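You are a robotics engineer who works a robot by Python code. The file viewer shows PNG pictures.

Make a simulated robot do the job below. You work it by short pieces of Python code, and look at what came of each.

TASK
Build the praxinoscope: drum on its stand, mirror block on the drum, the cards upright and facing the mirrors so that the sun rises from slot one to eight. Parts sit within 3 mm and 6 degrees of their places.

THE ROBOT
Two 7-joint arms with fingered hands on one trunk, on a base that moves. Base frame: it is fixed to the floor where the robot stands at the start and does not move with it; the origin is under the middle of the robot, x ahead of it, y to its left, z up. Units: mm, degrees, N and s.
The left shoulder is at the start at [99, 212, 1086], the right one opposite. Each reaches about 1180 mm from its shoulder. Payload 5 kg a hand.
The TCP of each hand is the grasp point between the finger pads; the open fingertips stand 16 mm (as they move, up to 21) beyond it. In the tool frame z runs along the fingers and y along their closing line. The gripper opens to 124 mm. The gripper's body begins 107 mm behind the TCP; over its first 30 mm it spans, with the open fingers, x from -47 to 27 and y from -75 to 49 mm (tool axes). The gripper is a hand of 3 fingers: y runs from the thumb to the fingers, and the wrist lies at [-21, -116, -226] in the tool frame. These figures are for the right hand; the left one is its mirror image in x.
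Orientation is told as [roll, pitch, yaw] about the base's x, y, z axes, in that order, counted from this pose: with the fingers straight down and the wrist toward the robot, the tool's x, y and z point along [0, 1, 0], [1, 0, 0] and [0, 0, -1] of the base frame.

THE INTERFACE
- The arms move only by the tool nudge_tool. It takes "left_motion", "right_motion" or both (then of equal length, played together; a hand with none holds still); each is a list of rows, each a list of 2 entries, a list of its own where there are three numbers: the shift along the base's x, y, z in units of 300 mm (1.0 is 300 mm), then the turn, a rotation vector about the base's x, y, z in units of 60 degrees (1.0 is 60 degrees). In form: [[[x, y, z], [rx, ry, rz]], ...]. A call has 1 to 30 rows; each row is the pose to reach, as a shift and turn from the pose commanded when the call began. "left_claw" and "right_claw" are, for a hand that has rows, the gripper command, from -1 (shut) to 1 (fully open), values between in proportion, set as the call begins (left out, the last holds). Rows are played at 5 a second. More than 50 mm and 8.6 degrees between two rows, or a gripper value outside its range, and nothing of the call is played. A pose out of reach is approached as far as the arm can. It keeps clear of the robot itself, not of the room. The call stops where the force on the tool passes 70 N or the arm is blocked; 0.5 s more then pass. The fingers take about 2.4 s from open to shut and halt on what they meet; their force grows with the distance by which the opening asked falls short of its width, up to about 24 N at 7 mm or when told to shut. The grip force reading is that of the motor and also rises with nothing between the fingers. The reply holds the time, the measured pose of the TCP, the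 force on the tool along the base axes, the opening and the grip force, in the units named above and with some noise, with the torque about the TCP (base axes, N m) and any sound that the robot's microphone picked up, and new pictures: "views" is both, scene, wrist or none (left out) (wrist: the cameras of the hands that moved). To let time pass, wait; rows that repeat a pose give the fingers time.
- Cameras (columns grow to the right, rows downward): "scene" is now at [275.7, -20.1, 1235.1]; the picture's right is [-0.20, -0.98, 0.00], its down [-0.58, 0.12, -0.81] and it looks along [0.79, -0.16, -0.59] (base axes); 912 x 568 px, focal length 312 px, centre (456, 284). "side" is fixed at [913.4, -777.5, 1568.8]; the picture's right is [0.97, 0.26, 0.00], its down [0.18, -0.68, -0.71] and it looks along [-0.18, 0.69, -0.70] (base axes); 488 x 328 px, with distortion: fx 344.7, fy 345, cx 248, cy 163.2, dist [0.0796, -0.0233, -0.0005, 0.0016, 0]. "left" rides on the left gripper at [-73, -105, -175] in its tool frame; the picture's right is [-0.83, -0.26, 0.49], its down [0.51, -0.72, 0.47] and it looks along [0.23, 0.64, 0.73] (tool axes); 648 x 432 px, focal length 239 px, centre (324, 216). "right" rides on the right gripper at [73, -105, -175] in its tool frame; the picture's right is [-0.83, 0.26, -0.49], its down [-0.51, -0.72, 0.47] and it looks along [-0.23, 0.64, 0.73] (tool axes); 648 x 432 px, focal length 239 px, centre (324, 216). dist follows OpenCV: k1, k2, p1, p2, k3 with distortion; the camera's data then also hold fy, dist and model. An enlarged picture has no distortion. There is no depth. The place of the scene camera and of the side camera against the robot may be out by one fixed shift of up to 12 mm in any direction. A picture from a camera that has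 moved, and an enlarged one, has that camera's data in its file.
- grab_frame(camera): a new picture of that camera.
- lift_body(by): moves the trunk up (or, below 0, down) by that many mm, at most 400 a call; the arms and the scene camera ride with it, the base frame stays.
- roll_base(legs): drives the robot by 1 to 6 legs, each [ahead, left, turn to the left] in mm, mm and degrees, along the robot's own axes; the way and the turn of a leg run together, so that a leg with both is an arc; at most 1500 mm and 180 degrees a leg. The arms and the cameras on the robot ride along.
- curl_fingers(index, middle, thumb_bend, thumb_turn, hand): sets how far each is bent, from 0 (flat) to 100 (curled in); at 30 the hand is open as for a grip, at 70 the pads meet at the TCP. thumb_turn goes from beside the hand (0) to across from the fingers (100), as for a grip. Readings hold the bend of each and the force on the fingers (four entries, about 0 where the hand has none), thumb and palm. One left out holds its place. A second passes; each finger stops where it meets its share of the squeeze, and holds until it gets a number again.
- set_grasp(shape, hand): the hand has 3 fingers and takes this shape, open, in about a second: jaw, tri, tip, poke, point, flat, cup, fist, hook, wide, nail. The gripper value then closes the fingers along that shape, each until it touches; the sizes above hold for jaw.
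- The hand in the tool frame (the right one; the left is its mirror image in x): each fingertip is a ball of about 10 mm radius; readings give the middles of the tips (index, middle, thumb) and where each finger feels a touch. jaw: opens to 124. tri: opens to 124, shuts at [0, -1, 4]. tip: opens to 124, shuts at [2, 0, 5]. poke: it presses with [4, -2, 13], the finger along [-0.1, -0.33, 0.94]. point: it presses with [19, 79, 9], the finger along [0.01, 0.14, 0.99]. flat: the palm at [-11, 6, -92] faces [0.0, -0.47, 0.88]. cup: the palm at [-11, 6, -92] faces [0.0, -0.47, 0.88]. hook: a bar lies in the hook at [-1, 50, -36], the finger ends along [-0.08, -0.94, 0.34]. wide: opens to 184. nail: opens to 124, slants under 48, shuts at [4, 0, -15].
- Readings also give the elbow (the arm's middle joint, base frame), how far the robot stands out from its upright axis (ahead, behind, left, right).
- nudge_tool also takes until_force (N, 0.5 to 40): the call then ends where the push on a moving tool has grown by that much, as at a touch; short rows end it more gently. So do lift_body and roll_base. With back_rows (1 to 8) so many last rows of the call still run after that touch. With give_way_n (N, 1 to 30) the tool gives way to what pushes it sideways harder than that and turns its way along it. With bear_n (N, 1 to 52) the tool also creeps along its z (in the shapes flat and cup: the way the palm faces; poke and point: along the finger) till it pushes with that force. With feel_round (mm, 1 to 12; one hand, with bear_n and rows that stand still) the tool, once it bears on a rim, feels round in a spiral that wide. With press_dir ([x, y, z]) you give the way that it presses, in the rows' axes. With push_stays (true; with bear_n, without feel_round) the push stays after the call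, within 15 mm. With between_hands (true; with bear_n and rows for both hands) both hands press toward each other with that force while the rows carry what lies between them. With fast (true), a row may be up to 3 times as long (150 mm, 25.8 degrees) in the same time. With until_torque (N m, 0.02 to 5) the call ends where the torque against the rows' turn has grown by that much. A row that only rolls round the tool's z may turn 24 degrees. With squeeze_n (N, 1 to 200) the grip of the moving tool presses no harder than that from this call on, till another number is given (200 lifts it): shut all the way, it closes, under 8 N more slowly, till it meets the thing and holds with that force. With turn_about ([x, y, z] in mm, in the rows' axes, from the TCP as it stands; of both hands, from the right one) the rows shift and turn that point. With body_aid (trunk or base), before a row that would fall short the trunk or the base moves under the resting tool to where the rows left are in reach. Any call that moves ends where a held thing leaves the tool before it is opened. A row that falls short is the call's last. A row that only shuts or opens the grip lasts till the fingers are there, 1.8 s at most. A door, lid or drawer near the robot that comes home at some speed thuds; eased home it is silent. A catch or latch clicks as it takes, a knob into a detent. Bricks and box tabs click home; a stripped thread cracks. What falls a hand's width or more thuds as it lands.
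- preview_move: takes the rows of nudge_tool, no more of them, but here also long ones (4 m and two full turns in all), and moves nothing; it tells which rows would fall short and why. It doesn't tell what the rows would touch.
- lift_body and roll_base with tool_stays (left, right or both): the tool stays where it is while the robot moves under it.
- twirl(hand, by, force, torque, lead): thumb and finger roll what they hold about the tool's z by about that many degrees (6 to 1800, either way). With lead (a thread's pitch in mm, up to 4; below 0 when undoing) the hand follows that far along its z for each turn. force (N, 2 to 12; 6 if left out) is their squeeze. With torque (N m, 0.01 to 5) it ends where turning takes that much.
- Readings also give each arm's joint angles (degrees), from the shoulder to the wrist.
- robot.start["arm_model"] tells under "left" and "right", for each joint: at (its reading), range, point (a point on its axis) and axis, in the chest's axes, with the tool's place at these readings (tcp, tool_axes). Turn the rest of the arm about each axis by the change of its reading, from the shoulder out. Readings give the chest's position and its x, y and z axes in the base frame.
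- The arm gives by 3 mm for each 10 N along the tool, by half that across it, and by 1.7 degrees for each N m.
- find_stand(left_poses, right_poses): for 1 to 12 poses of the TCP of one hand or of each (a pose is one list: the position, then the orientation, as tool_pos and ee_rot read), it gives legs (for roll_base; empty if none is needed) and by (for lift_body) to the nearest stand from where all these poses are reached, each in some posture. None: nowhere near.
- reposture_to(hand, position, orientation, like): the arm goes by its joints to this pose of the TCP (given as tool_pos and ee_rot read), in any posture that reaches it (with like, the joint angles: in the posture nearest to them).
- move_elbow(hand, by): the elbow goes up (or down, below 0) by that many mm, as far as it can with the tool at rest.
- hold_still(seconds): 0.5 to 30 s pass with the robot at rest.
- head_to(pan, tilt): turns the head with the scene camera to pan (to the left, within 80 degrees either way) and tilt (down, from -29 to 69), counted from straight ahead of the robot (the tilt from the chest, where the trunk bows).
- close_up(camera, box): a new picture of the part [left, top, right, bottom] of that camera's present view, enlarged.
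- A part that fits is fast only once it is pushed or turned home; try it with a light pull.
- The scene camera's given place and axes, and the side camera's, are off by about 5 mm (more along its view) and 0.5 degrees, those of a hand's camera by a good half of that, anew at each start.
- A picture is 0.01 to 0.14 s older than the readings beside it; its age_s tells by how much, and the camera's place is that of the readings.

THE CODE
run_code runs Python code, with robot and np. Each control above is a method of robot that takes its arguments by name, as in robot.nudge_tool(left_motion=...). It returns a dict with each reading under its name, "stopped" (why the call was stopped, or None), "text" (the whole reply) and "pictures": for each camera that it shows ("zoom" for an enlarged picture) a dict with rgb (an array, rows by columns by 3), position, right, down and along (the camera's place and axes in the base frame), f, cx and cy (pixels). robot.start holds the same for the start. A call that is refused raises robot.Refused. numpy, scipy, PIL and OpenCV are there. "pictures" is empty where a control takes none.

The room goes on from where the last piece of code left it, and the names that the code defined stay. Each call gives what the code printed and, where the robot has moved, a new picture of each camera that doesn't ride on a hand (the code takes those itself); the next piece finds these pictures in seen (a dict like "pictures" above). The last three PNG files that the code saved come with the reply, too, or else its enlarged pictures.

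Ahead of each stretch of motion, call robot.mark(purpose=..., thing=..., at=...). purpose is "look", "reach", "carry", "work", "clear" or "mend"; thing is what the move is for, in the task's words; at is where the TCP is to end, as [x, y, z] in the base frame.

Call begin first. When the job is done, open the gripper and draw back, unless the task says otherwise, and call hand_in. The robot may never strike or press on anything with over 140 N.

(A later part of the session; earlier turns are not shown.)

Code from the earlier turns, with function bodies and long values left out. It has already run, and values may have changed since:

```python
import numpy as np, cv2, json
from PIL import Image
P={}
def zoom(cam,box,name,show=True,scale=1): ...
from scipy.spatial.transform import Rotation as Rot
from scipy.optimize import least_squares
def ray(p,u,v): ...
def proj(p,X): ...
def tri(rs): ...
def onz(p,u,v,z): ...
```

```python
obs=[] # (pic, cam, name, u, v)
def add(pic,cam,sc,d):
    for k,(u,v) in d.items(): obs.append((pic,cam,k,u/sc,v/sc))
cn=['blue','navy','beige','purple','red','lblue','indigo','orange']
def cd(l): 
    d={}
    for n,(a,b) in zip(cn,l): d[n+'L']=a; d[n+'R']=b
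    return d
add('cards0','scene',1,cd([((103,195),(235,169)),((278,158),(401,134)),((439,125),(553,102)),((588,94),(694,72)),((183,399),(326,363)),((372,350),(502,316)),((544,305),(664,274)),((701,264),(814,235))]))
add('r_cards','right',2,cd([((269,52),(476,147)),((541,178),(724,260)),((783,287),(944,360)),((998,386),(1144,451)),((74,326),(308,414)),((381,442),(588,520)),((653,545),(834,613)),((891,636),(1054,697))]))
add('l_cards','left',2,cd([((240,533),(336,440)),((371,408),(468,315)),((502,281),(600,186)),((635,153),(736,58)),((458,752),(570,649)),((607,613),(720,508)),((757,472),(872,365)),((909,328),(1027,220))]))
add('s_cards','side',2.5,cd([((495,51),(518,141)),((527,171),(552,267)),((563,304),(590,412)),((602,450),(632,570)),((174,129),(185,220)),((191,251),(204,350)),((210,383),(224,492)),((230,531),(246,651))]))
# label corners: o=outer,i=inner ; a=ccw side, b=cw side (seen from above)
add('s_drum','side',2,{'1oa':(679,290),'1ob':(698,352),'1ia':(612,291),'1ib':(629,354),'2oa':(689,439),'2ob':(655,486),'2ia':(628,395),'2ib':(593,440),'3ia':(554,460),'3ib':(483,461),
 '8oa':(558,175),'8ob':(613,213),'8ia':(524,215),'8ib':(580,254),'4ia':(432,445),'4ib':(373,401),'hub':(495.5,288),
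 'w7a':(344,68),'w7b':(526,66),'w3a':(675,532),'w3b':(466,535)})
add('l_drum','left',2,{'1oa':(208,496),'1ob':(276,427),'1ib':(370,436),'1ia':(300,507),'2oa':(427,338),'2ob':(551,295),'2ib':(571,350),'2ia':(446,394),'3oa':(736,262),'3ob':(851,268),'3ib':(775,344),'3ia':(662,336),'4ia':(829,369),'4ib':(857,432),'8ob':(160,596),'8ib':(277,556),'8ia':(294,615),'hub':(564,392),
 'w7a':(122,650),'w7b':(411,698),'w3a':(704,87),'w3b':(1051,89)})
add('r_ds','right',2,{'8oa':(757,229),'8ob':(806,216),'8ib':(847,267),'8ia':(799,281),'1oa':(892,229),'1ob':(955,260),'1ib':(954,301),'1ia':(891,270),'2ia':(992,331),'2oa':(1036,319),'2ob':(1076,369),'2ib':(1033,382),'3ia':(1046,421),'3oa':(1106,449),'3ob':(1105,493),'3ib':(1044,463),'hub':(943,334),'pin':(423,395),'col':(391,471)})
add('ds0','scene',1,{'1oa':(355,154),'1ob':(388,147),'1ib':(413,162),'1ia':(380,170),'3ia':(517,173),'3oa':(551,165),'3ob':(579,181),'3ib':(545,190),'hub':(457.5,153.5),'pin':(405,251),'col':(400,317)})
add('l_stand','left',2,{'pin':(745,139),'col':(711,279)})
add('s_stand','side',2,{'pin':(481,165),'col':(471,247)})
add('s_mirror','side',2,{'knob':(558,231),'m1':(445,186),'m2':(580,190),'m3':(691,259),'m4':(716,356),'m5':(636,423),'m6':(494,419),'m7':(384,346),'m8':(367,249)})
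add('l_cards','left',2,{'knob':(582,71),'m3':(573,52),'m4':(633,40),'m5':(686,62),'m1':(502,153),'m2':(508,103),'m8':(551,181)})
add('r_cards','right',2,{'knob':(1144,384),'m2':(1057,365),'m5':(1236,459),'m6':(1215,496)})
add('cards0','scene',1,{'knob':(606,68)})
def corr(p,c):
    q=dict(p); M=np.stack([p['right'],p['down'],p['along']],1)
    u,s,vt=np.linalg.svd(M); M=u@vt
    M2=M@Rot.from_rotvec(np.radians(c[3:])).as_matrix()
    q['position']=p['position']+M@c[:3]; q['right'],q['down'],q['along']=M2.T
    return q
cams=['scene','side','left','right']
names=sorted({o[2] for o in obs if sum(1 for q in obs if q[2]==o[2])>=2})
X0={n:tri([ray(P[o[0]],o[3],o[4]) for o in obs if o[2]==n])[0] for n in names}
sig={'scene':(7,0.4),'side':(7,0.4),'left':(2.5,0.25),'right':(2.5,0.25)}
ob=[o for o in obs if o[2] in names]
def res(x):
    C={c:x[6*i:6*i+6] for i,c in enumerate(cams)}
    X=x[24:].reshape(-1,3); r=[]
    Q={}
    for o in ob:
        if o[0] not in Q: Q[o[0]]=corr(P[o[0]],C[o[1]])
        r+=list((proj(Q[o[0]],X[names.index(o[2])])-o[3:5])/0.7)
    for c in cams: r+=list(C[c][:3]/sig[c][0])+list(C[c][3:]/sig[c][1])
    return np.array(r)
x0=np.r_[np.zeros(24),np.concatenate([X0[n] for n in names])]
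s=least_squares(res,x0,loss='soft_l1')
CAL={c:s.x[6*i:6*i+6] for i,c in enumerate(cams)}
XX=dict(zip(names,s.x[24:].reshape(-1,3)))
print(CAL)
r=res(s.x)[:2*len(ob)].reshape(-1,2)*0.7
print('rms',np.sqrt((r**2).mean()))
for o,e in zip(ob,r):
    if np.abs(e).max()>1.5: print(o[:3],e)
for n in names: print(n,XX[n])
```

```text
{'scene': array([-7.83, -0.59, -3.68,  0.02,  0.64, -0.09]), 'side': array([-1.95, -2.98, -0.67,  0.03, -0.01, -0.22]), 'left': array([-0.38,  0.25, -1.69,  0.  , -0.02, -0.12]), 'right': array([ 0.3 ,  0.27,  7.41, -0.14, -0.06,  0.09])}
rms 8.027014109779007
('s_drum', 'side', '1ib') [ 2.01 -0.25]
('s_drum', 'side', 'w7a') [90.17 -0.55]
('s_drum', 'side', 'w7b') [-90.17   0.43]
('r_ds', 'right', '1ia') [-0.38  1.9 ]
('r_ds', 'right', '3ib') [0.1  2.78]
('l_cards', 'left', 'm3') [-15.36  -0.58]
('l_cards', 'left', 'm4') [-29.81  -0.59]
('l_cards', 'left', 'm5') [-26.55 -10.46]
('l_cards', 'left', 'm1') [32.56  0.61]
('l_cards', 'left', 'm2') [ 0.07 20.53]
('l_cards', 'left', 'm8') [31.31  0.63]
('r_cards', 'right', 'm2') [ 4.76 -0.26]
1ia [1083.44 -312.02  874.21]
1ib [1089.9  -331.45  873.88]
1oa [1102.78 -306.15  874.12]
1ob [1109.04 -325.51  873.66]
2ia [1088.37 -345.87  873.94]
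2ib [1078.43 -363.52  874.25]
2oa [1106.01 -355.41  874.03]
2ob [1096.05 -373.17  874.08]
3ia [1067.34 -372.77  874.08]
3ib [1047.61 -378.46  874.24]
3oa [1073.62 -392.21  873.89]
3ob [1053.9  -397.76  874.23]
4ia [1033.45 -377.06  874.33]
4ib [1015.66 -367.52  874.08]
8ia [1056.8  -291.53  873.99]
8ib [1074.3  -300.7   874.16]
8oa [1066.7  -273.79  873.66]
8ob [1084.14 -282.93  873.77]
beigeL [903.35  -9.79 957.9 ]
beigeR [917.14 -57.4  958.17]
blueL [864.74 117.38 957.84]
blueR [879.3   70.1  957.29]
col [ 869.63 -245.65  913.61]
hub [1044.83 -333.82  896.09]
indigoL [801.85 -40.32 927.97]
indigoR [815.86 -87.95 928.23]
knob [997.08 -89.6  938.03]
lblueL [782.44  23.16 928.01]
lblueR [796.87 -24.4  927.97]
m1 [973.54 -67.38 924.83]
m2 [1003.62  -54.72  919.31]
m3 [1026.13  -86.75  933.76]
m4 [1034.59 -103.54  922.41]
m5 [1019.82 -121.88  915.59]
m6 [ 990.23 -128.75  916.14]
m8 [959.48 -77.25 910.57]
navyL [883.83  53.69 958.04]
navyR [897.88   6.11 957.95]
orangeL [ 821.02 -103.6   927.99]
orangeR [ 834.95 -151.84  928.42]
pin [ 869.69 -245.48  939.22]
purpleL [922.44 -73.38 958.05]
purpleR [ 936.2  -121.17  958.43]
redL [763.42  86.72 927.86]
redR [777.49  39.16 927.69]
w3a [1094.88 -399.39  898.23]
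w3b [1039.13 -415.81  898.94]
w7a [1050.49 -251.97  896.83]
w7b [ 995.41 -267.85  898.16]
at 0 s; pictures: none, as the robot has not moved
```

```python
obs2=[]
for o in obs:
    n=o[2]
    if o[0]=='s_drum' and n in('w7a','w7b'): n={'w7a':'w7b','w7b':'w7a'}[n]
    if o[0]=='l_cards' and n[0]=='m': n={'m3':'m4','m4':'m5','m5':'m6','m1':'m2','m2':'m3','m8':'m1'}[n]
    obs2.append((o[0],o[1],n,o[3],o[4]))
obs=obs2
names=sorted({o[2] for o in obs if sum(1 for q in obs if q[2]==o[2])>=2})
X0={n:tri([ray(P[o[0]],o[3],o[4]) for o in obs if o[2]==n])[0] for n in names}
ob=[o for o in obs if o[2] in names]
x0=np.r_[np.zeros(24),np.concatenate([X0[n] for n in names])]
s=least_squares(res,x0,loss='soft_l1')
CAL={c:s.x[6*i:6*i+6] for i,c in enumerate(cams)}
XX=dict(zip(names,s.x[24:].reshape(-1,3)))
print(CAL)
r=res(s.x)[:2*len(ob)].reshape(-1,2)*0.7
print('rms',np.sqrt((r**2).mean()))
for o,e in zip(ob,r):
    if np.abs(e).max()>1.5: print(o[:3],e)
for n in names:
    if n[0] in 'mwkhc' or n=='pin': print(n,XX[n])
for n in cn:
    L,R_=XX[n+'L'],XX[n+'R']; d=L-R_
    print(n,(L+R_)/2,'w',np.linalg.norm(d).round(2),'yaw',np.degrees(np.arctan2(-d[0],d[1])).round(2))
# sun heights
pc=corr(P['cards0'],CAL['scene'])
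suntop={'blue':(166,187),'navy':(348,231),'beige':(493,140),'purple':(638,142),'red':(261,434),'lblue':(433,349),'indigo':(602,362),'orange':(751,286)}
for n in cn:
    L,R_=XX[n+'L'],XX[n+'R']; nrm=np.cross(L-R_,[0,0,1.]); o,d=ray(pc,*suntop[n]); X=o+d*((L-o)@nrm)/(d@nrm)
    print(n,'sun top below card top',round(L[2]-X[2],1))
```

```text
{'scene': array([-7.88, -0.54, -3.67,  0.02,  0.64, -0.09]), 'side': array([-1.73, -3.01, -0.88,  0.03, -0.03, -0.21]), 'left': array([-0.3 ,  0.3 , -1.73,  0.01, -0.03, -0.11]), 'right': array([ 0.29,  0.19,  7.33, -0.16, -0.06,  0.09])}
rms 0.47766685584860635
('s_drum', 'side', '1ib') [ 2.01 -0.24]
('r_ds', 'right', '1ia') [-0.37  1.88]
('r_ds', 'right', '3ib') [0.08 2.79]
('l_cards', 'left', 'm4') [-3.65 -0.57]
col [ 869.63 -245.66  913.54]
hub [1044.86 -333.87  896.  ]
knob [997.1  -89.61 937.98]
m1 [974.18 -58.13 916.05]
m2 [1004.12  -51.08  916.  ]
m3 [1029.5   -67.45  916.07]
m4 [1035.39  -99.34  918.27]
m5 [1019.91 -122.04  916.02]
m6 [ 990.29 -128.78  916.15]
pin [ 869.68 -245.5   939.16]
w3a [1094.92 -399.46  898.13]
w3b [1039.15 -415.87  898.83]
w7a [1050.78 -251.89  896.95]
w7b [ 995.29 -268.03  897.85]
blue [872.03  93.75 957.53] w 49.48 yaw 17.11
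navy [890.86  29.9  957.96] w 49.62 yaw 16.46
beige [910.25 -33.6  957.99] w 49.57 yaw 16.16
purple [929.33 -97.28 958.19] w 49.74 yaw 16.07
red [770.45  62.96 927.75] w 49.6 yaw 16.47
lblue [789.64  -0.6  927.96] w 49.7 yaw 16.88
indigo [808.84 -64.12 928.06] w 49.65 yaw 16.39
orange [ 827.98 -127.71  928.15] w 50.21 yaw 16.1
blue sun top below card top 2.1
navy sun top below card top 37.6
beige sun top below card top 11.3
purple sun top below card top 26.7
red sun top below card top 22.2
lblue sun top below card top 6.2
indigo sun top below card top 31.8
orange sun top below card top 15.7
at 0 s; pictures: none, as the robot has not moved
```

```python
R0=np.array([[0,1,0],[1,0,0],[0,0,-1.]]).T
def Rrpy(rpy): return Rot.from_euler('xyz',rpy,degrees=True).as_matrix()@R0
def rpy_of(R): return Rot.from_matrix(R@R0.T).as_euler('xyz',degrees=True)
def Rz(a): return Rot.from_euler('z',a,degrees=True).as_matrix()
def ev(a): return np.array([np.cos(np.radians(a)),np.sin(np.radians(a)),0.])
st=robot.start
CMD={h:(np.array(st[h+'_tool_pos'],float),Rrpy([0,0,0])) for h in('left','right')}
def rows_of(h,poses):
    p0,Rc=CMD[h]
    return [[list(map(float,(np.asarray(p)-p0)/300)),list(map(float,np.degrees(Rot.from_matrix(R@Rc.T).as_rotvec())/60))] for p,R in poses]
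AM=st['arm_model']; CH=(np.array(st['chest position']),np.array(st['chest axes']).T)
def fk(h,q,ch=None):
    ch=ch or CH; m=AM[h]; R=np.eye(3); t=np.zeros(3); pts=[]
    for i in range(7):
        a=np.array(m['axis'][i]); a/=np.linalg.norm(a); p=np.array(m['point'][i])
        pts.append(ch[0]+ch[1]@(R@p+t))
        Ri=Rot.from_rotvec(a*np.radians(q[i]-m['at'][i])).as_matrix()
        t=R@(p-Ri@p)+t; R=R@Ri
    return ch[0]+ch[1]@(R@np.array(m['tcp'])+t), ch[1]@R@np.array(m['tool_axes']).T, pts
print(fk('right',st['right_joint angles'])[:2])
def ik(h,p,R,q0):
    lo,hi=np.array(AM[h]['range']).T; q0=np.clip(q0,lo+.5,hi-.5)
    def f(q):
        a,B,_=fk(h,q); return np.r_[a-p,np.degrees(Rot.from_matrix(B@R.T).as_rotvec())*5,(q-q0)*0.01,((q-(lo+hi)/2)/((hi-lo)/2))**5*0.7]
    s=least_squares(f,q0,bounds=(lo,hi)); return s.x,np.linalg.norm(s.fun[:6])
TY=16.7; PIN=XX['pin'].copy()
for sg in(1,-1):
    q=np.array(st['right_joint angles'])
    for y in np.arange(0,sg*200,sg*22.5)+TY:
        p=PIN+72*ev(y); p[2]=970
        q,e=ik('right',p,Rrpy([0,0,y]),q); print(round(y),q.round(0),round(e,1),fk('right',q)[2][3].round(0))
def pv(h,poses):
    r=robot.preview_move(**{h+'_motion':rows_of(h,poses)}); print(r['text'])
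pv('right',[((1045,-334,960),Rrpy([0,0,TY])),((1045,-334,893),Rrpy([0,0,TY])),((1045,-334,980),Rrpy([0,0,TY])),((870,-245,980),Rrpy([0,0,TY+45])),((870,-245,938),Rrpy([0,0,TY+90])),((997,-90,1030),Rrpy([0,0,TY+90])),((997,-90,935),Rrpy([0,0,TY+90]))])
```

```text
(array([ 568.65, -397.12, 1164.18]), array([[ 0.,  1.,  0.],
       [ 1., -0.,  0.],
       [ 0.,  0., -1.]]))
17 [-25. 141.  56.  81. 101. -45.  23.] 0.0 [ 450. -490. 1257.]
39 [-34. 138.  72.  78. 110. -51.  -7.] 0.0 [ 461. -504. 1201.]
62 [-40. 139.  81.  73. 120. -61. -35.] 0.0 [ 475. -498. 1170.]
84 [-43. 141.  85.  69. 128. -73. -57.] 0.0 [ 489. -482. 1156.]
107 [-44. 144.  86.  65. 132. -87. -77.] 0.0 [ 501. -464. 1152.]
129 [ -43.  146.   84.   62.  135. -100.  -96.] 0.0 [ 511. -446. 1159.]
152 [ -46.  147.   90.   63.  128. -113. -112.] 5.7 [ 516. -442. 1142.]
174 [ -37.  147.   74.   67.  130. -115. -137.] 16.7 [ 504. -444. 1195.]
197 [ -31.  147.   64.   72.  123. -115. -161.] 27.2 [ 492. -445. 1231.]
17 [-25. 141.  56.  81. 101. -45.  23.] 0.0 [ 450. -490. 1257.]
-6 [-28. 139.  63.  83.  81. -58.  53.] 0.0 [ 452. -500. 1235.]
-28 [-31. 139.  68.  84.  72. -73.  75.] 0.0 [ 459. -498. 1220.]
-51 [-33. 141.  70.  83.  70. -88.  94.] 0.0 [ 469. -488. 1214.]
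-73 [ -32.  143.   69.   81.   74. -100.  112.] 0.0 [ 479. -470. 1222.]
-96 [ -30.  147.   64.   78.   85. -108.  132.] 0.0 [ 488. -447. 1238.]
-118 [ -31.  147.   65.   76.   96. -115.  153.] 11.2 [ 490. -445. 1235.]
-141 [ -29.  147.   61.   74.  111. -115.  172.] 29.1 [ 486. -446. 1245.]
-163 [ -26.  147.   52.   68.  127. -112.  172.] 105.1 [ 477. -449. 1262.]
right hand would fall short: row 6, 7 (row 6: joint 2 at its end (1 is at the shoulder); short by 189.0 mm and 0.0 degrees; no clear posture reaches the last pose from here; it does with the base 100.0 mm ahead and 0.0 to the left; it does with the tool turned by [9.0, -29.0, 0.0] degrees about the base axes; with body_aid the robot looks for a place from which the rows are in reach)
right fingertips at the last pose, as now bent (base frame): [[968.0, -25.0, 930.0], [991.0, -17.0, 929.0], [1017.0, -159.0, 932.0]]
at 0 s; pictures: scene, side
```

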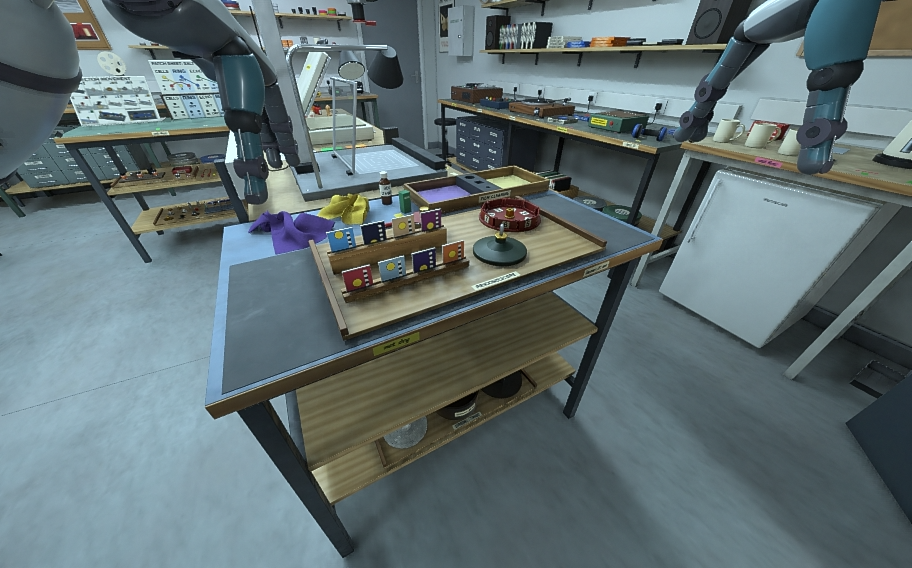

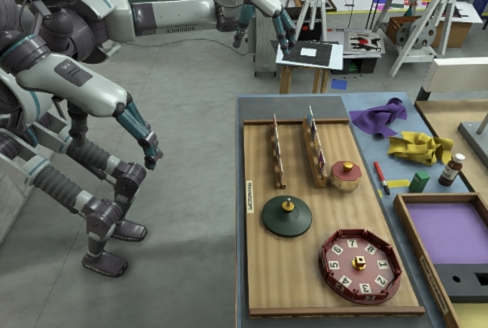

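```python
def ik(h,p,R,q0,w0=0.004):
    lo,hi=np.array(AM[h]['range']).T; q0=np.clip(q0,lo+.5,hi-.5)
    def f(q):
        a,B,_=fk(h,q); return np.r_[a-p,np.degrees(Rot.from_matrix(B@R.T).as_rotvec())*5,(q-q0)*w0,((q-(lo+hi)/2)/((hi-lo)/2))**3*0.7]
    s=least_squares(f,q0,bounds=(lo,hi)); return s.x,np.linalg.norm(s.fun[:6])
CARD={n:(XX[n+'L']+XX[n+'R'])/2 for n in cn}
qg=np.array([110,50,-40,80,70,-70,40.])
tests=[('hub',(1045,-334,893),TY),('hubup',(1045,-334,980),TY),('pin',(870,-245,940),TY),('knob',(997,-90,935),TY+45),('knobup',(997,-90,1040),TY+45),('knob90',(997,-90,1040),TY+90),('knobpin',(870,-245,1030),TY+45)]
tests+=[(n,CARD[n]+[0,0,20],TY) for n in cn]
tests+=[('slot%d'%y,PIN+72*ev(TY+y)+[0,0,50],TY+y) for y in(-135,-90,-45,0,45,90,135)]
for n,p,y in tests:
    q,e=ik('right',np.array(p,float),Rrpy([0,0,y]),qg); print(n,q.round(0),round(e,1),fk('right',q)[2][3].round(0))
print(robot.find_stand(right_poses=[list(map(float,p))+[0,0,float(y)] for n,p,y in tests if n in('hub','hubup','pin','knob','knobup','blue','red','slot-45','slot0','slot90','purple')])['text'])
pc=corr(robot.start['pictures']['scene'],CAL['scene'])
for uv in[(206,406),(662,238)]:
    X=onz(pc,*uv,858); print(X,X@ev(TY),X@ev(TY+90))
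```

```text
hub [114.  33. -55.  51.  66. -68.  -5.] 0.0 [ 513. -446. 1018.]
hubup [121.  31. -55.  49.  67. -74.  -6.] 0.0 [ 522. -436. 1066.]
pin [113.  49. -62.  95.  67. -75.  25.] 0.0 [ 431. -554. 1027.]
knob [118.  19. -56.  50.  85. -78. -37.] 0.0 [ 558. -343. 1040.]
knobup [126.  17. -56.  44.  87. -84. -37.] 0.0 [ 565. -323. 1107.]
knob90 [ 136.    3.  -76.    9.  114. -102.  -92.] 35.3 [ 570. -205. 1177.]
knobpin [120.  43. -56.  76.  97. -85. -29.] 0.0 [ 468. -517. 1063.]
blue [125.  19. -73.  86.  60. -81.  48.] 0.0 [ 563. -334. 1082.]
navy [123.  24. -71.  86.  61. -80.  42.] 0.0 [ 550. -375. 1073.]
beige [122.  28. -69.  85.  62. -79.  37.] 0.0 [ 535. -410. 1064.]
purple [120.  32. -66.  83.  63. -78.  30.] 0.0 [ 521. -439. 1058.]
red [124.  28. -76. 106.  59. -84.  59.] 0.0 [ 539. -404. 1075.]
lblue [122.  34. -73. 106.  60. -82.  53.] 0.0 [ 516. -448. 1062.]
indigo [119.  39. -70. 105.  62. -81.  46.] 0.0 [ 491. -486. 1050.]
orange [117.  44. -67. 103.  64. -79.  39.] 0.0 [ 466. -517. 1041.]
slot-135 [ 152.   30. -120.   73.   99. -115.  151.] 0.0 [ 493. -423. 1259.]
slot-90 [ 141.   38.  -97.   80.   66. -108.  109.] 0.0 [ 486. -479. 1180.]
slot-45 [127.  41. -75.  84.  54. -91.  65.] 0.0 [ 481. -502. 1097.]
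slot0 [119.  40. -62.  80.  68. -77.  19.] 0.0 [ 483. -497. 1054.]
slot45 [118.  37. -57.  73.  92. -82. -28.] 0.0 [ 500. -473. 1044.]
slot90 [123.  33. -65.  64. 113. -99. -69.] 0.0 [ 517. -448. 1074.]
slot135 [ 136.   32.  -91.   61.  129. -115. -112.] 0.0 [ 520. -431. 1154.]
legs: [[150.0, 0.0, 0.0]]
by: 0.0
[578.79 261.3  858.  ] 629.4663090034643 83.95938972186049
[ 874.61 -694.66  858.  ] 638.1068006115054 -916.6922260920935
at 0 s; pictures: scene, side
```

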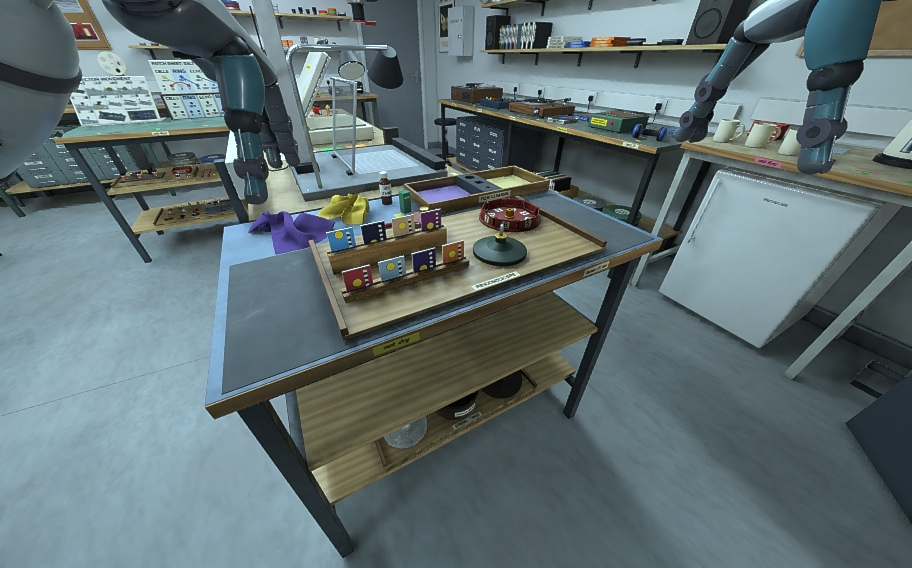

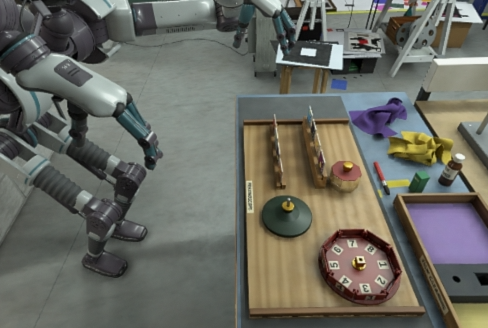

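```python
HUB=XX['hub'].copy()
d=(XX['1oa']+XX['1ob']+XX['1ia']+XX['1ib'])/4-HUB; print(np.degrees(np.arctan2(d[1],d[0])),np.linalg.norm(d[:2]))
d=(XX['3oa']+XX['3ob']+XX['3ia']+XX['3ib'])/4-HUB; print(np.degrees(np.arctan2(d[1],d[0]))+90,np.linalg.norm(d[:2]))
d=XX['w7a']-XX['w7b']; print(np.degrees(np.arctan2(d[1],d[0])))
d=XX['w3a']-XX['w3b']; print(np.degrees(np.arctan2(d[1],d[0])))
hov=np.array([1035,-333,1000.])
qh,e=ik('right',hov,Rrpy([0,0,16.4]),qg); print(qh,e)
q0=np.array(st['right_joint angles'])
for t in np.linspace(0,1,11):
    a,B,pts=fk('right',q0+(qh-q0)*t); print(a.round(0),rpy_of(B).round(0),pts[3].round(0))
```

```text
16.28810968566202 53.62176409986561
17.051966079019195 53.85214914289581
16.2238864301003
16.39847198824661
[121.8   32.67 -55.42  51.29  67.94 -75.1   -3.58] 0.000815515820207201
[ 569. -397. 1164.] [ 0. -0. -0.] [ 108. -661. 1254.]
[ 599. -471. 1165.] [ 6. -3. -4.] [ 105. -680. 1191.]
[ 631. -534. 1145.] [12. -5. -7.] [ 118. -689. 1129.]
[ 670. -577. 1109.] [17. -6. -9.] [ 148. -689. 1074.]
[ 718. -596. 1065.] [21. -5. -9.] [ 191. -679. 1028.]
[ 774. -589. 1022.] [22. -5. -7.] [ 245. -660.  995.]
[ 834. -559.  986.] [22. -4. -3.] [ 306. -632.  979.]
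[ 894. -511.  964.] [20. -3.  1.] [ 367. -595.  979.]
[ 949. -452.  958.] [15. -2.  6.] [ 426. -551.  996.]
[ 997. -391.  969.] [ 9. -1. 12.] [ 478. -501. 1029.]
[1035. -333. 1000.] [-0. -0. 16.] [ 518. -445. 1074.]
at 0 s; pictures: none, as the robot has not moved
```

```python
LOG=[]
def brief(r,h='right'):
    LOG.append(r)
    print('t',r['clock'],'stop',r['stopped'],'pos',r[h+'_tool_pos'],'rot',r[h+'_ee_rot'],'F',r[h+'_wrist_force'],'T',r[h+'_torque'],'w',r[h+'_gripper_width'],'g',r[h+'_grip_force'])
    print('  tips',r[h+'_fingertips'],'ff',r[h+'_finger forces'],'q',r[h+'_joint angles'],'chest',r['chest position'])
    for l in r['text'].split('\n'):
        if any(k in l.lower() for k in('sound','short','click','thud','touch','felt','heard')): print('  !',l)
hov=np.array([1035,-333,1015.])
qh,e=ik('right',hov,Rrpy([0,0,16.4]),qg)
robot.mark(purpose='reach',thing='drum',at=[1045,-334,893])
r=robot.reposture_to(hand='right',position=list(map(float,hov)),orientation=[0,0,16.4],like=list(map(float,qh)))
brief(r); print(r['text'])
CMD['right']=(hov.copy(),Rrpy([0,0,16.4]))
g=robot.grab_frame(camera='right'); P['r1']=g['pictures']['right']; print(g.keys())
Image.fromarray(P['r1']['rgb']).resize((1296,864),Image.LANCZOS).save('r1.png')
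```

```text
t 5.3 stop None pos [1034.7, -332.8, 1014.1] rot [-0.1, 0.2, 16.4] F [0.4, -0.1, 0.1] T [-0.03, -0.02, 0.02] w 123.8 g 0.1
  tips [[9.0, 71.2, 4.2], [-16.1, 72.1, 5.2], [-0.3, -71.8, 1.4]] ff [0.1, 0.1, 0.0, 0.0, 0.0, 0.0] q [122.1, 31.6, -52.7, 50.4, 65.8, -77.1, -4.3] chest [82.8, -0.5, 1097.0]
clock: 5.3
left_tool_pos: [705.1, 127.0, 1125.7]
left_ee_rot: [-0.1, 0.0, 0.0]
left_wrist_force: [0.9, -0.5, 0.5]
left_torque: [-0.01, -0.01, -0.01]
left_gripper_width: 123.5
left_grip_force: 0.1
left_shape: jaw
left_bend: [30.0, 30.0, 30.0, 97.0]
left_finger forces: [0.1, 0.1, 0.0, 0.1, 0.0, 0.0]
left_fingertips: [[-9.0, 71.0, 3.7], [16.7, 69.9, 5.7], [-0.4, -72.0, 2.4]]
left_joint angles: [119.8, 36.3, -45.5, 114.1, 62.6, -115.3, 57.9]
left_elbow: [498.5, 475.3, 1065.6]
right_tool_pos: [1034.7, -332.8, 1014.1]
right_ee_rot: [-0.1, 0.2, 16.4]
right_wrist_force: [0.4, -0.1, 0.1]
right_torque: [-0.03, -0.02, 0.02]
right_gripper_width: 123.8
right_grip_force: 0.1
right_shape: jaw
right_bend: [30.0, 30.0, 30.0, 97.0]
right_finger forces: [0.1, 0.1, 0.0, 0.0, 0.0, 0.0]
right_fingertips: [[9.0, 71.2, 4.2], [-16.1, 72.1, 5.2], [-0.3, -71.8, 1.4]]
right_joint angles: [122.1, 31.6, -52.7, 50.4, 65.8, -77.1, -4.3]
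right_elbow: [519.8, -439.7, 1077.5]
trunk travel left (down, up): [-275.0, 288.0]
robot x, y, heading: [0.1, -0.9, -0.1]
stands out: [1134.0, 297.0, 568.0, 529.0]
chest position: [82.8, -0.5, 1097.0]
chest axes: [[0.8069, -0.0001, -0.5907], [0.0, 1.0, -0.0001], [0.5907, 0.0001, 0.8069]]
head pan, tilt: [-11.6, 36.2]
dict_keys(['stopped', 'text', 'taken', 'pictures'])
at 5 s; pictures: scene, side, r1.png
```

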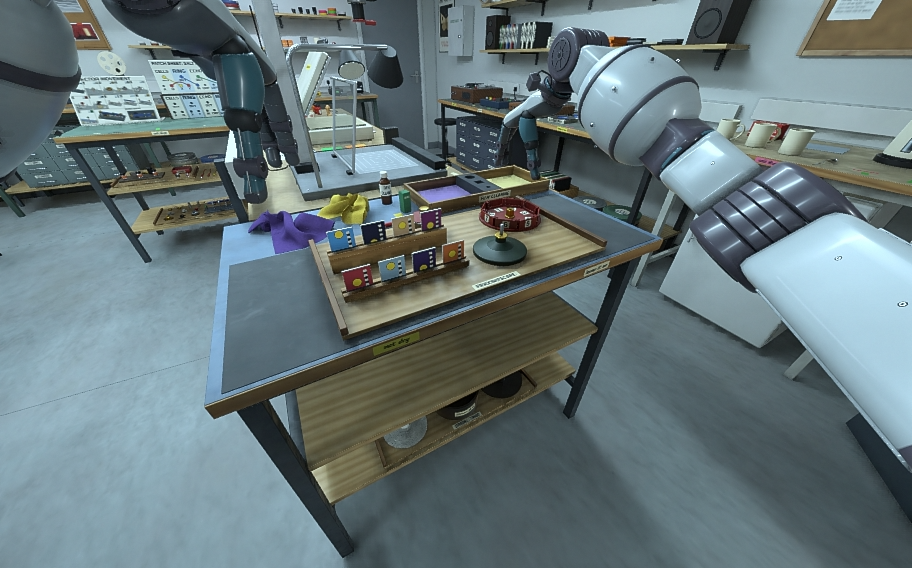

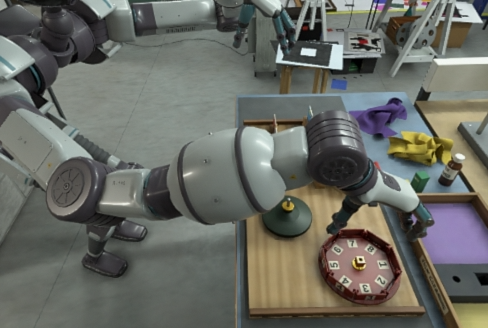

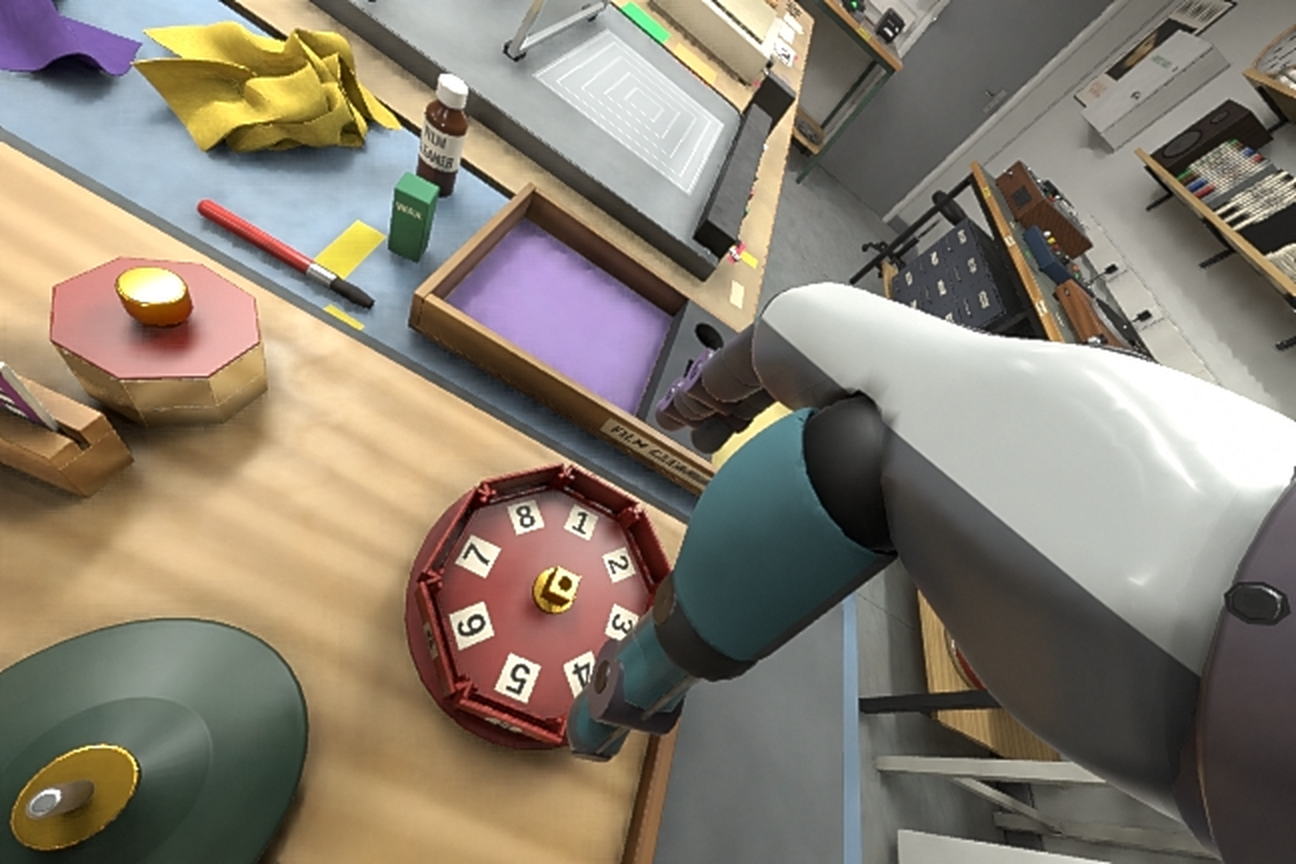

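```python
zoom('right',[190,225,350,380],'r1_drum',scale=2)
zoom('right',[225,225,305,279],'r1_slot',scale=2)
zoom('right',[15,118,145,218],'r1_block',scale=2)
zoom('right',[0,365,100,432],'r1_pin',show=False)
q=corr(P['r1_drum'],CAL['right'])
for n in['hub','1oa','1ib','8ia','8oa']: print(n,proj(q,XX[n])*2)
q=corr(P['r1'],CAL['right']); print(proj(q,XX['pin'])*2,proj(q,XX['knob'])*2)
```

```text
hub [726.02 369.13]
1oa [750.72 150.36]
1ib [792.08 249.96]
8ia [594.21 233.72]
8oa [567.83 156.86]
[ 59.44 794.7 ] [161.25 287.06]
at 5 s; pictures: r1_drum.png, r1_slot.png, r1_block.png
```

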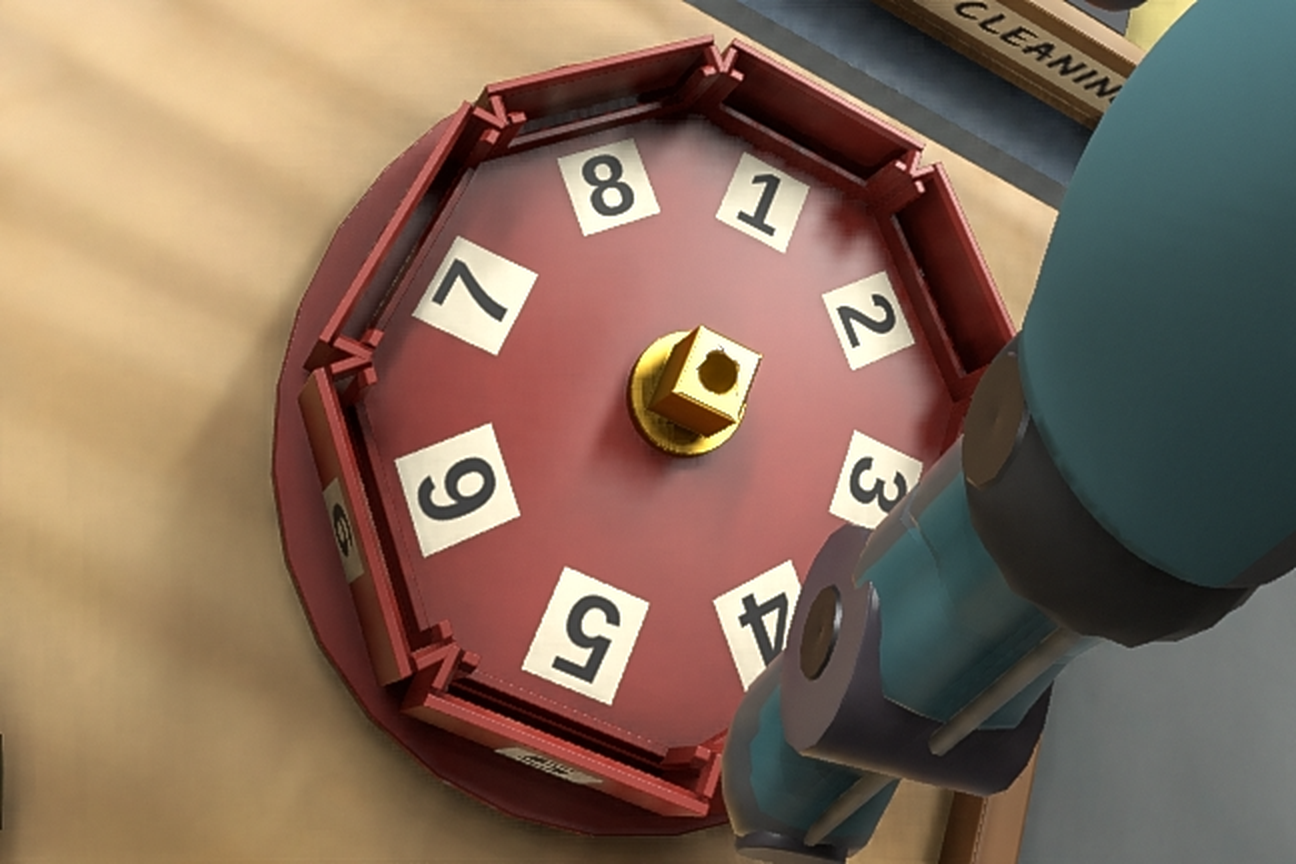

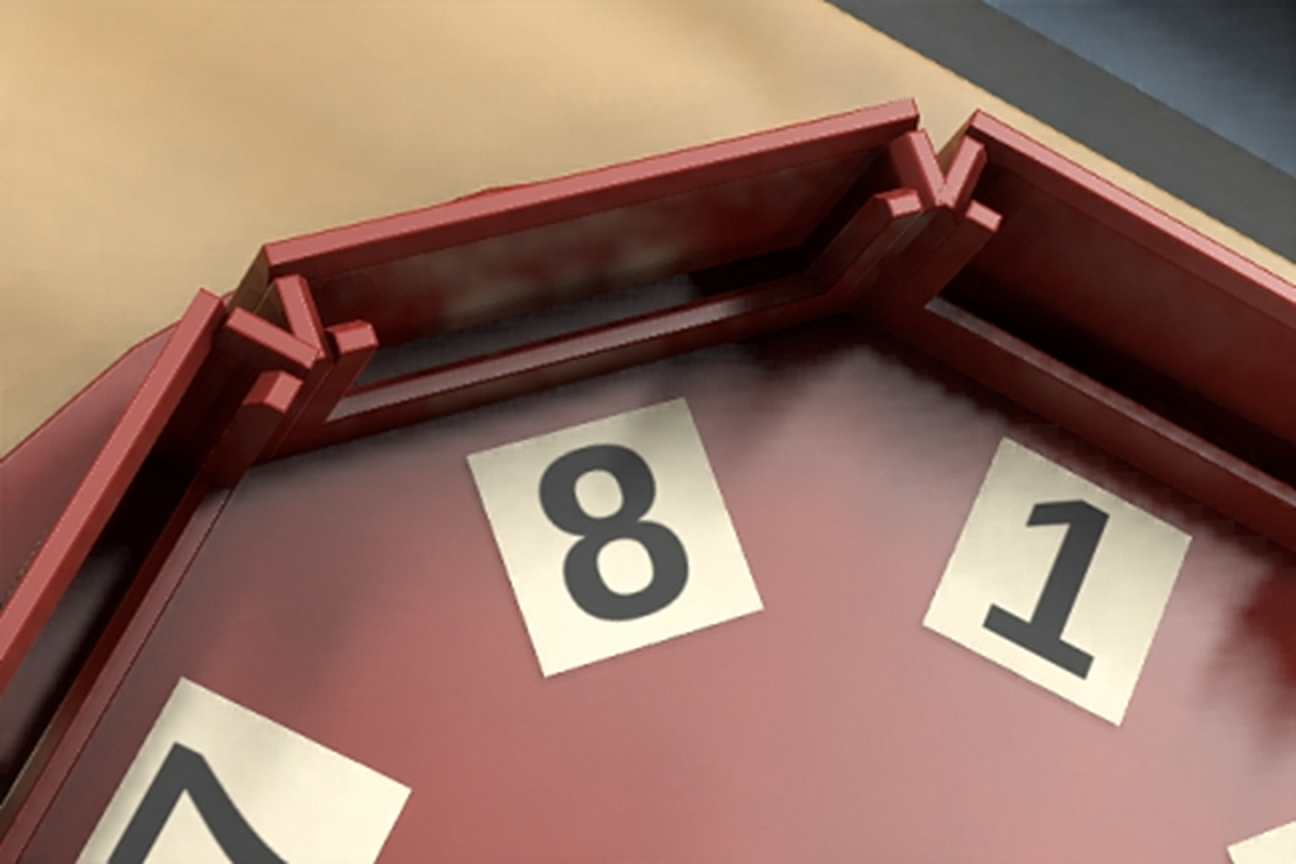

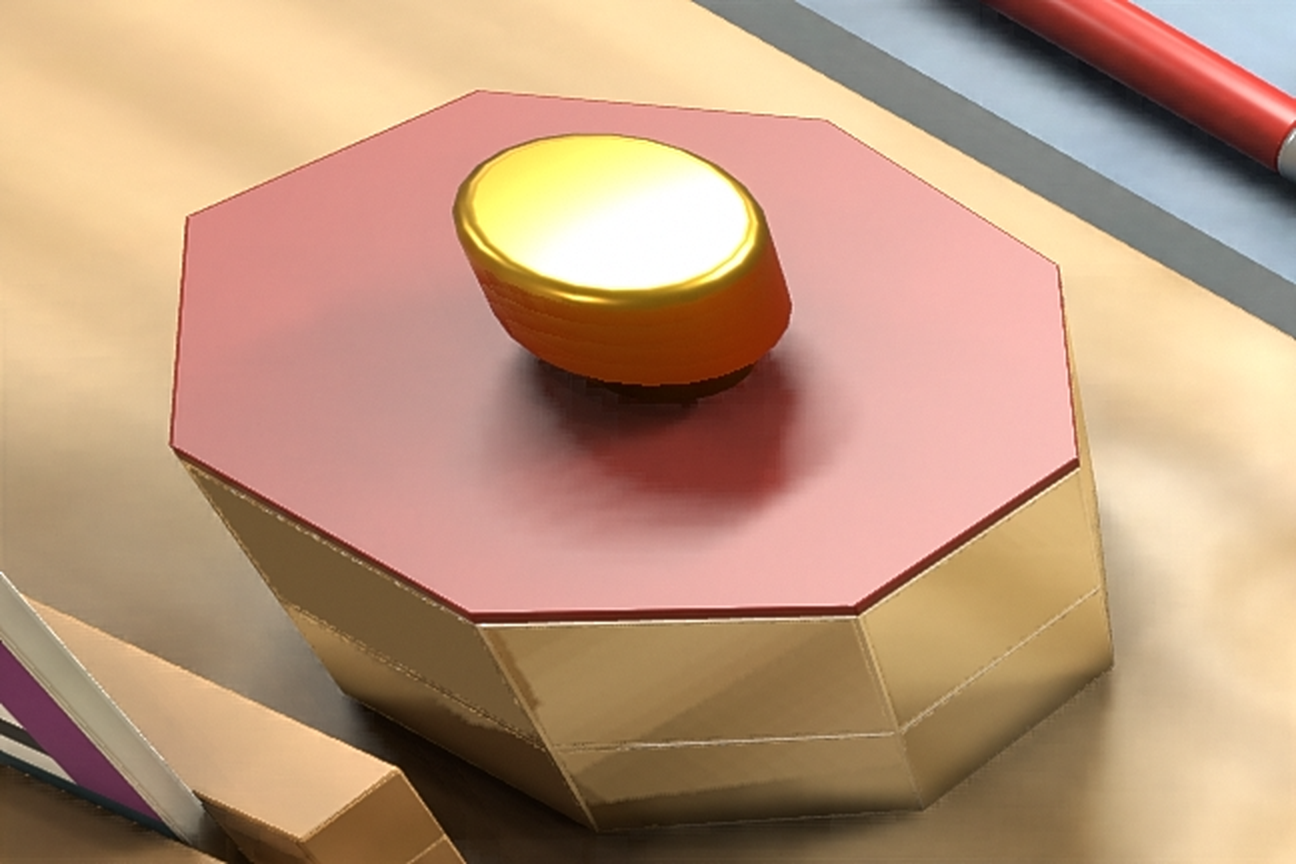

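```python
Image.fromarray(P['r1_pin']['rgb']).resize((1296,864),Image.LANCZOS).save('r1_pin.png')
add('r1_drum','right',2,{'8oa':(557,157),'8ob':(633,138),'8ib':(661,211),'8ia':(585,236),'1oa':(744,151),'1ob':(810,187),'1ib':(781,253),'1ia':(715,217),'2oa':(886,271),'2ia':(822,293),'2ib':(853,371),'2ob':(916,344),'3ia':(853,431),'3ib':(829,510),'4ia':(790,561),'4ib':(712,600),
'5ia':(649,599),'5ib':(565,567),'5ob':(521,669),'5oa':(612,704),'6ia':(521,516),'6ib':(491,423),'6ob':(395,460),'6oa':(424,557),'7ia':(498,355),'7ib':(538,274),'7ob':(458,236),'7oa':(412,315),'hub':(718,371)})
add('s_drum','side',2,{'5ia':(346,360),'5ib':(332,299),'5ob':(264,300),'6ia':(340,259),'6ib':(375,219),'6ob':(320,181),'6oa':(285,221),'7oa':(398,147),'7ob':(462,146),'7ib':(477,202),'7ia':(411,203)})
add('r1_block','right',2,{'m2':(478,91),'m3':(826,120),'m4':(1058,266),'m5':(1078,457),'m6':(858,606),'m7':(472,612),'m8':(171,443),'m1':(188,217),'knob':(608,211)})
obs=[o for o in obs if (o[0],o[2]) not in[('l_cards','m4'),('r_ds','3ib'),('r_ds','1ia'),('s_drum','1ib')] and o[2][0]!='w']
print(proj(P['r1_pin'],onz(P['r1'],22,401.5,939))*2)
```

```text
[283.4  470.01]
at 5 s; pictures: r1_pin.png
```

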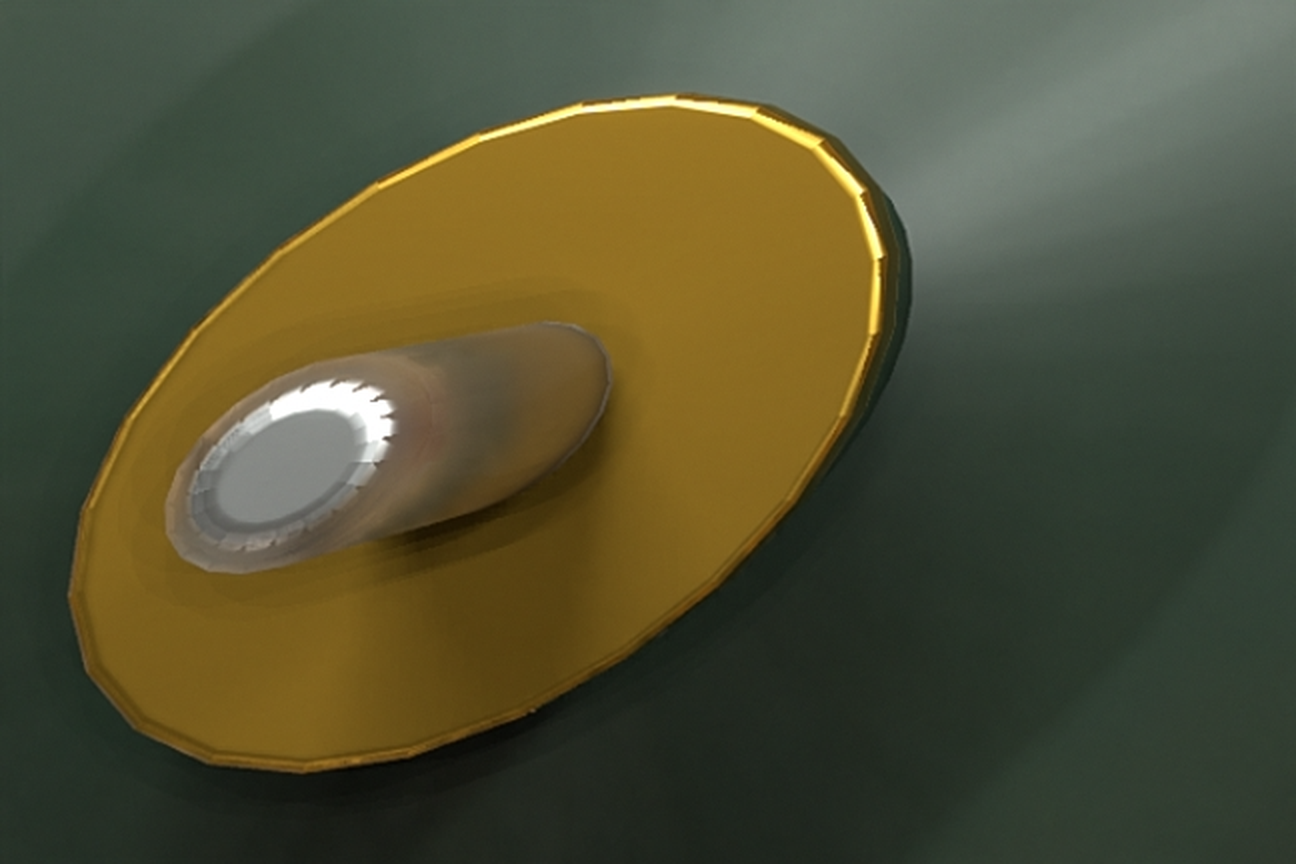

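```python
add('r1_pin','right',2,{'pin':(284,467)})
from scipy.sparse import lil_matrix
sig={'scene':(np.array([7,7,9]),0.45),'side':(np.array([7,7,9]),0.45),'left':(np.array([2.5,2.5,4]),0.25),'right':(np.array([2.5,2.5,4]),0.25)}
def viewkey(pn,cam): return (cam,)+tuple(np.round(np.array(P[pn]['position'])/3).astype(int))
def BA(fs=1e-5,verbose=True):
    global CAL,XX,VC
    names=sorted({o[2] for o in obs if len({viewkey(q[0],q[1]) for q in obs if q[2]==o[2]})>=2})
    ob=[o for o in obs if o[2] in names]
    vk=sorted({viewkey(o[0],o[1]) for o in ob if o[1]!='side'})
    X0={n:tri([ray(corr(P[o[0]],CAL[o[1]][:6]),o[3],o[4]) for o in ob if o[2]==n])[0] for n in names}
    pics=sorted({(o[0],o[1]) for o in ob})
    grp={pc:[i for i,o in enumerate(ob) if o[0]==pc[0]] for pc in pics}
    idx=np.array([names.index(o[2]) for o in ob]); uv=np.array([o[3:5] for o in ob])
    nv=len(vk); vki={pc:(vk.index(viewkey(*pc)) if pc[1]!='side' else None) for pc in pics}
    def res(x):
        C=x[:28].reshape(4,7); V=x[28:28+6*nv].reshape(-1,6); X=x[28+6*nv:].reshape(-1,3); r=np.zeros((len(ob),2))
        for pc in pics:
            c=C[cams.index(pc[1])].copy()
            if vki[pc] is not None: c[:6]+=V[vki[pc]]
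            q=corr(P[pc[0]],c[:6]); q['f']=q['f']*(1+c[6]/100); g=grp[pc]
            r[g]=proj(q,X[idx[g]])-uv[g]
        pr=[np.r_[C[i,:3]/sig[c][0],C[i,3:6]/sig[c][1],C[i,6]/fs] for i,c in enumerate(cams)]
        return np.r_[r.ravel()/0.5,np.concatenate(pr),(V/[.25,.25,.25,.05,.05,.05]).ravel()]
    x0=np.r_[np.concatenate([np.r_[CAL[c][:6],0] for c in cams]),np.zeros(6*nv),np.concatenate([X0[n] for n in names])]
    s=least_squares(res,x0,x_scale='jac')
    C=s.x[:28].reshape(4,7); CAL={c:C[i,:6] for i,c in enumerate(cams)}
    VC=dict(zip(vk,s.x[28:28+6*nv].reshape(-1,6)))
    XX=dict(zip(names,s.x[28+6*nv:].reshape(-1,3)))
    cov=np.linalg.inv(s.jac.T@s.jac); sd=np.sqrt(np.diag(cov))
    r=s.fun[:2*len(ob)].reshape(-1,2)*0.5
    if verbose:
        print('cost',s.cost,'rms',np.sqrt((r**2).mean())); print(C); print('sd',sd[:28].reshape(4,7)); print(VC)
        for o,e in zip(ob,r):
            if np.abs(e).max()>1.3: print(o[:3],e)
        for n in['hub','pin','col','knob','navyL','1oa']:
            if n in names: print(n,XX[n],sd[28+6*nv:].reshape(-1,3)[names.index(n)])
BA(fs=0.5)
BA()
```

```text
cost 118.0685646195642 rms 0.3759044916860635
[[-6.54 -1.95 -5.28  0.07  0.55 -0.09  0.08]
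 [-4.29 -4.68  1.49  0.13  0.   -0.33  0.25]
 [ 0.34 -0.06 -3.87 -0.06 -0.11 -0.14 -0.26]
 [-0.02  0.07  5.99 -0.08 -0.07  0.09 -0.01]]
sd [[1.79 2.03 3.   0.12 0.11 0.15 0.34]
 [2.89 2.99 3.88 0.15 0.12 0.1  0.38]
 [1.68 1.6  2.27 0.11 0.12 0.14 0.28]
 [1.89 1.76 2.5  0.09 0.11 0.13 0.21]]
{('left', np.int64(200), np.int64(18), np.int64(434)): array([ 0.  , -0.  , -0.02, -0.  , -0.  , -0.01]), ('right', np.int64(155), np.int64(-108), np.int64(446)): array([ 0.01, -0.02, -0.  ,  0.03, -0.04, -0.02]), ('right', np.int64(305), np.int64(-97), np.int64(396)): array([-0.01,  0.02,  0.02, -0.04,  0.03,  0.02]), ('scene', np.int64(92), np.int64(-7), np.int64(412)): array([-0.01, -0.  , -0.  ,  0.  ,  0.01, -0.  ])}
('r_ds', 'right', '1oa') [1.32 0.43]
('r_ds', 'right', '1ib') [-1.53 -0.09]
hub [1040.9  -331.95  900.22] [2.25 2.09 2.32]
pin [ 866.7  -244.5   942.92] [2.06 1.92 2.23]
col [ 866.61 -244.57  917.54] [2.07 1.95 2.24]
knob [992.9  -89.23 942.17] [1.98 1.79 2.25]
navyL [880.27  53.   961.92] [1.84 1.62 2.3 ]
1oa [1098.38 -304.39  878.49] [2.28 2.1  2.34]
cost 118.88023315092167 rms 0.3775712681043614
[[-6.32 -2.15 -4.63  0.05  0.53 -0.09  0.  ]
 [-3.83 -4.68  3.23  0.12 -0.02 -0.34  0.  ]
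 [ 0.28  0.08 -4.36 -0.02 -0.09 -0.15 -0.  ]
 [ 0.16  0.11  6.23 -0.07 -0.08  0.09  0.  ]]
sd [[1.73 1.91 2.21 0.11 0.1  0.15 0.  ]
 [2.8  2.86 2.68 0.15 0.11 0.1  0.  ]
 [1.63 1.58 2.21 0.1  0.11 0.14 0.  ]
 [1.85 1.76 2.43 0.08 0.11 0.13 0.  ]]
{('left', np.int64(200), np.int64(18), np.int64(434)): array([ 0.  ,  0.  , -0.02, -0.  , -0.  , -0.01]), ('right', np.int64(155), np.int64(-108), np.int64(446)): array([ 0.01, -0.02, -0.  ,  0.03, -0.04, -0.02]), ('right', np.int64(305), np.int64(-97), np.int64(396)): array([-0.01,  0.02,  0.03, -0.03,  0.03,  0.02]), ('scene', np.int64(92), np.int64(-7), np.int64(412)): array([-0.01, -0.  , -0.  ,  0.  ,  0.01, -0.  ])}
('r_ds', 'right', '1oa') [1.31 0.44]
('r_ds', 'right', '1ib') [-1.53 -0.08]
hub [1041.16 -332.    900.1 ] [2.22 2.06 2.29]
pin [ 866.94 -244.6   942.81] [2.03 1.9  2.21]
col [ 866.84 -244.65  917.43] [2.04 1.93 2.22]
knob [993.16 -89.25 942.05] [1.95 1.78 2.23]
navyL [880.48  52.96 961.84] [1.81 1.61 2.28]
1oa [1098.66 -304.42  878.34] [2.25 2.06 2.31]
at 5 s; pictures: none, as the robot has not moved
```

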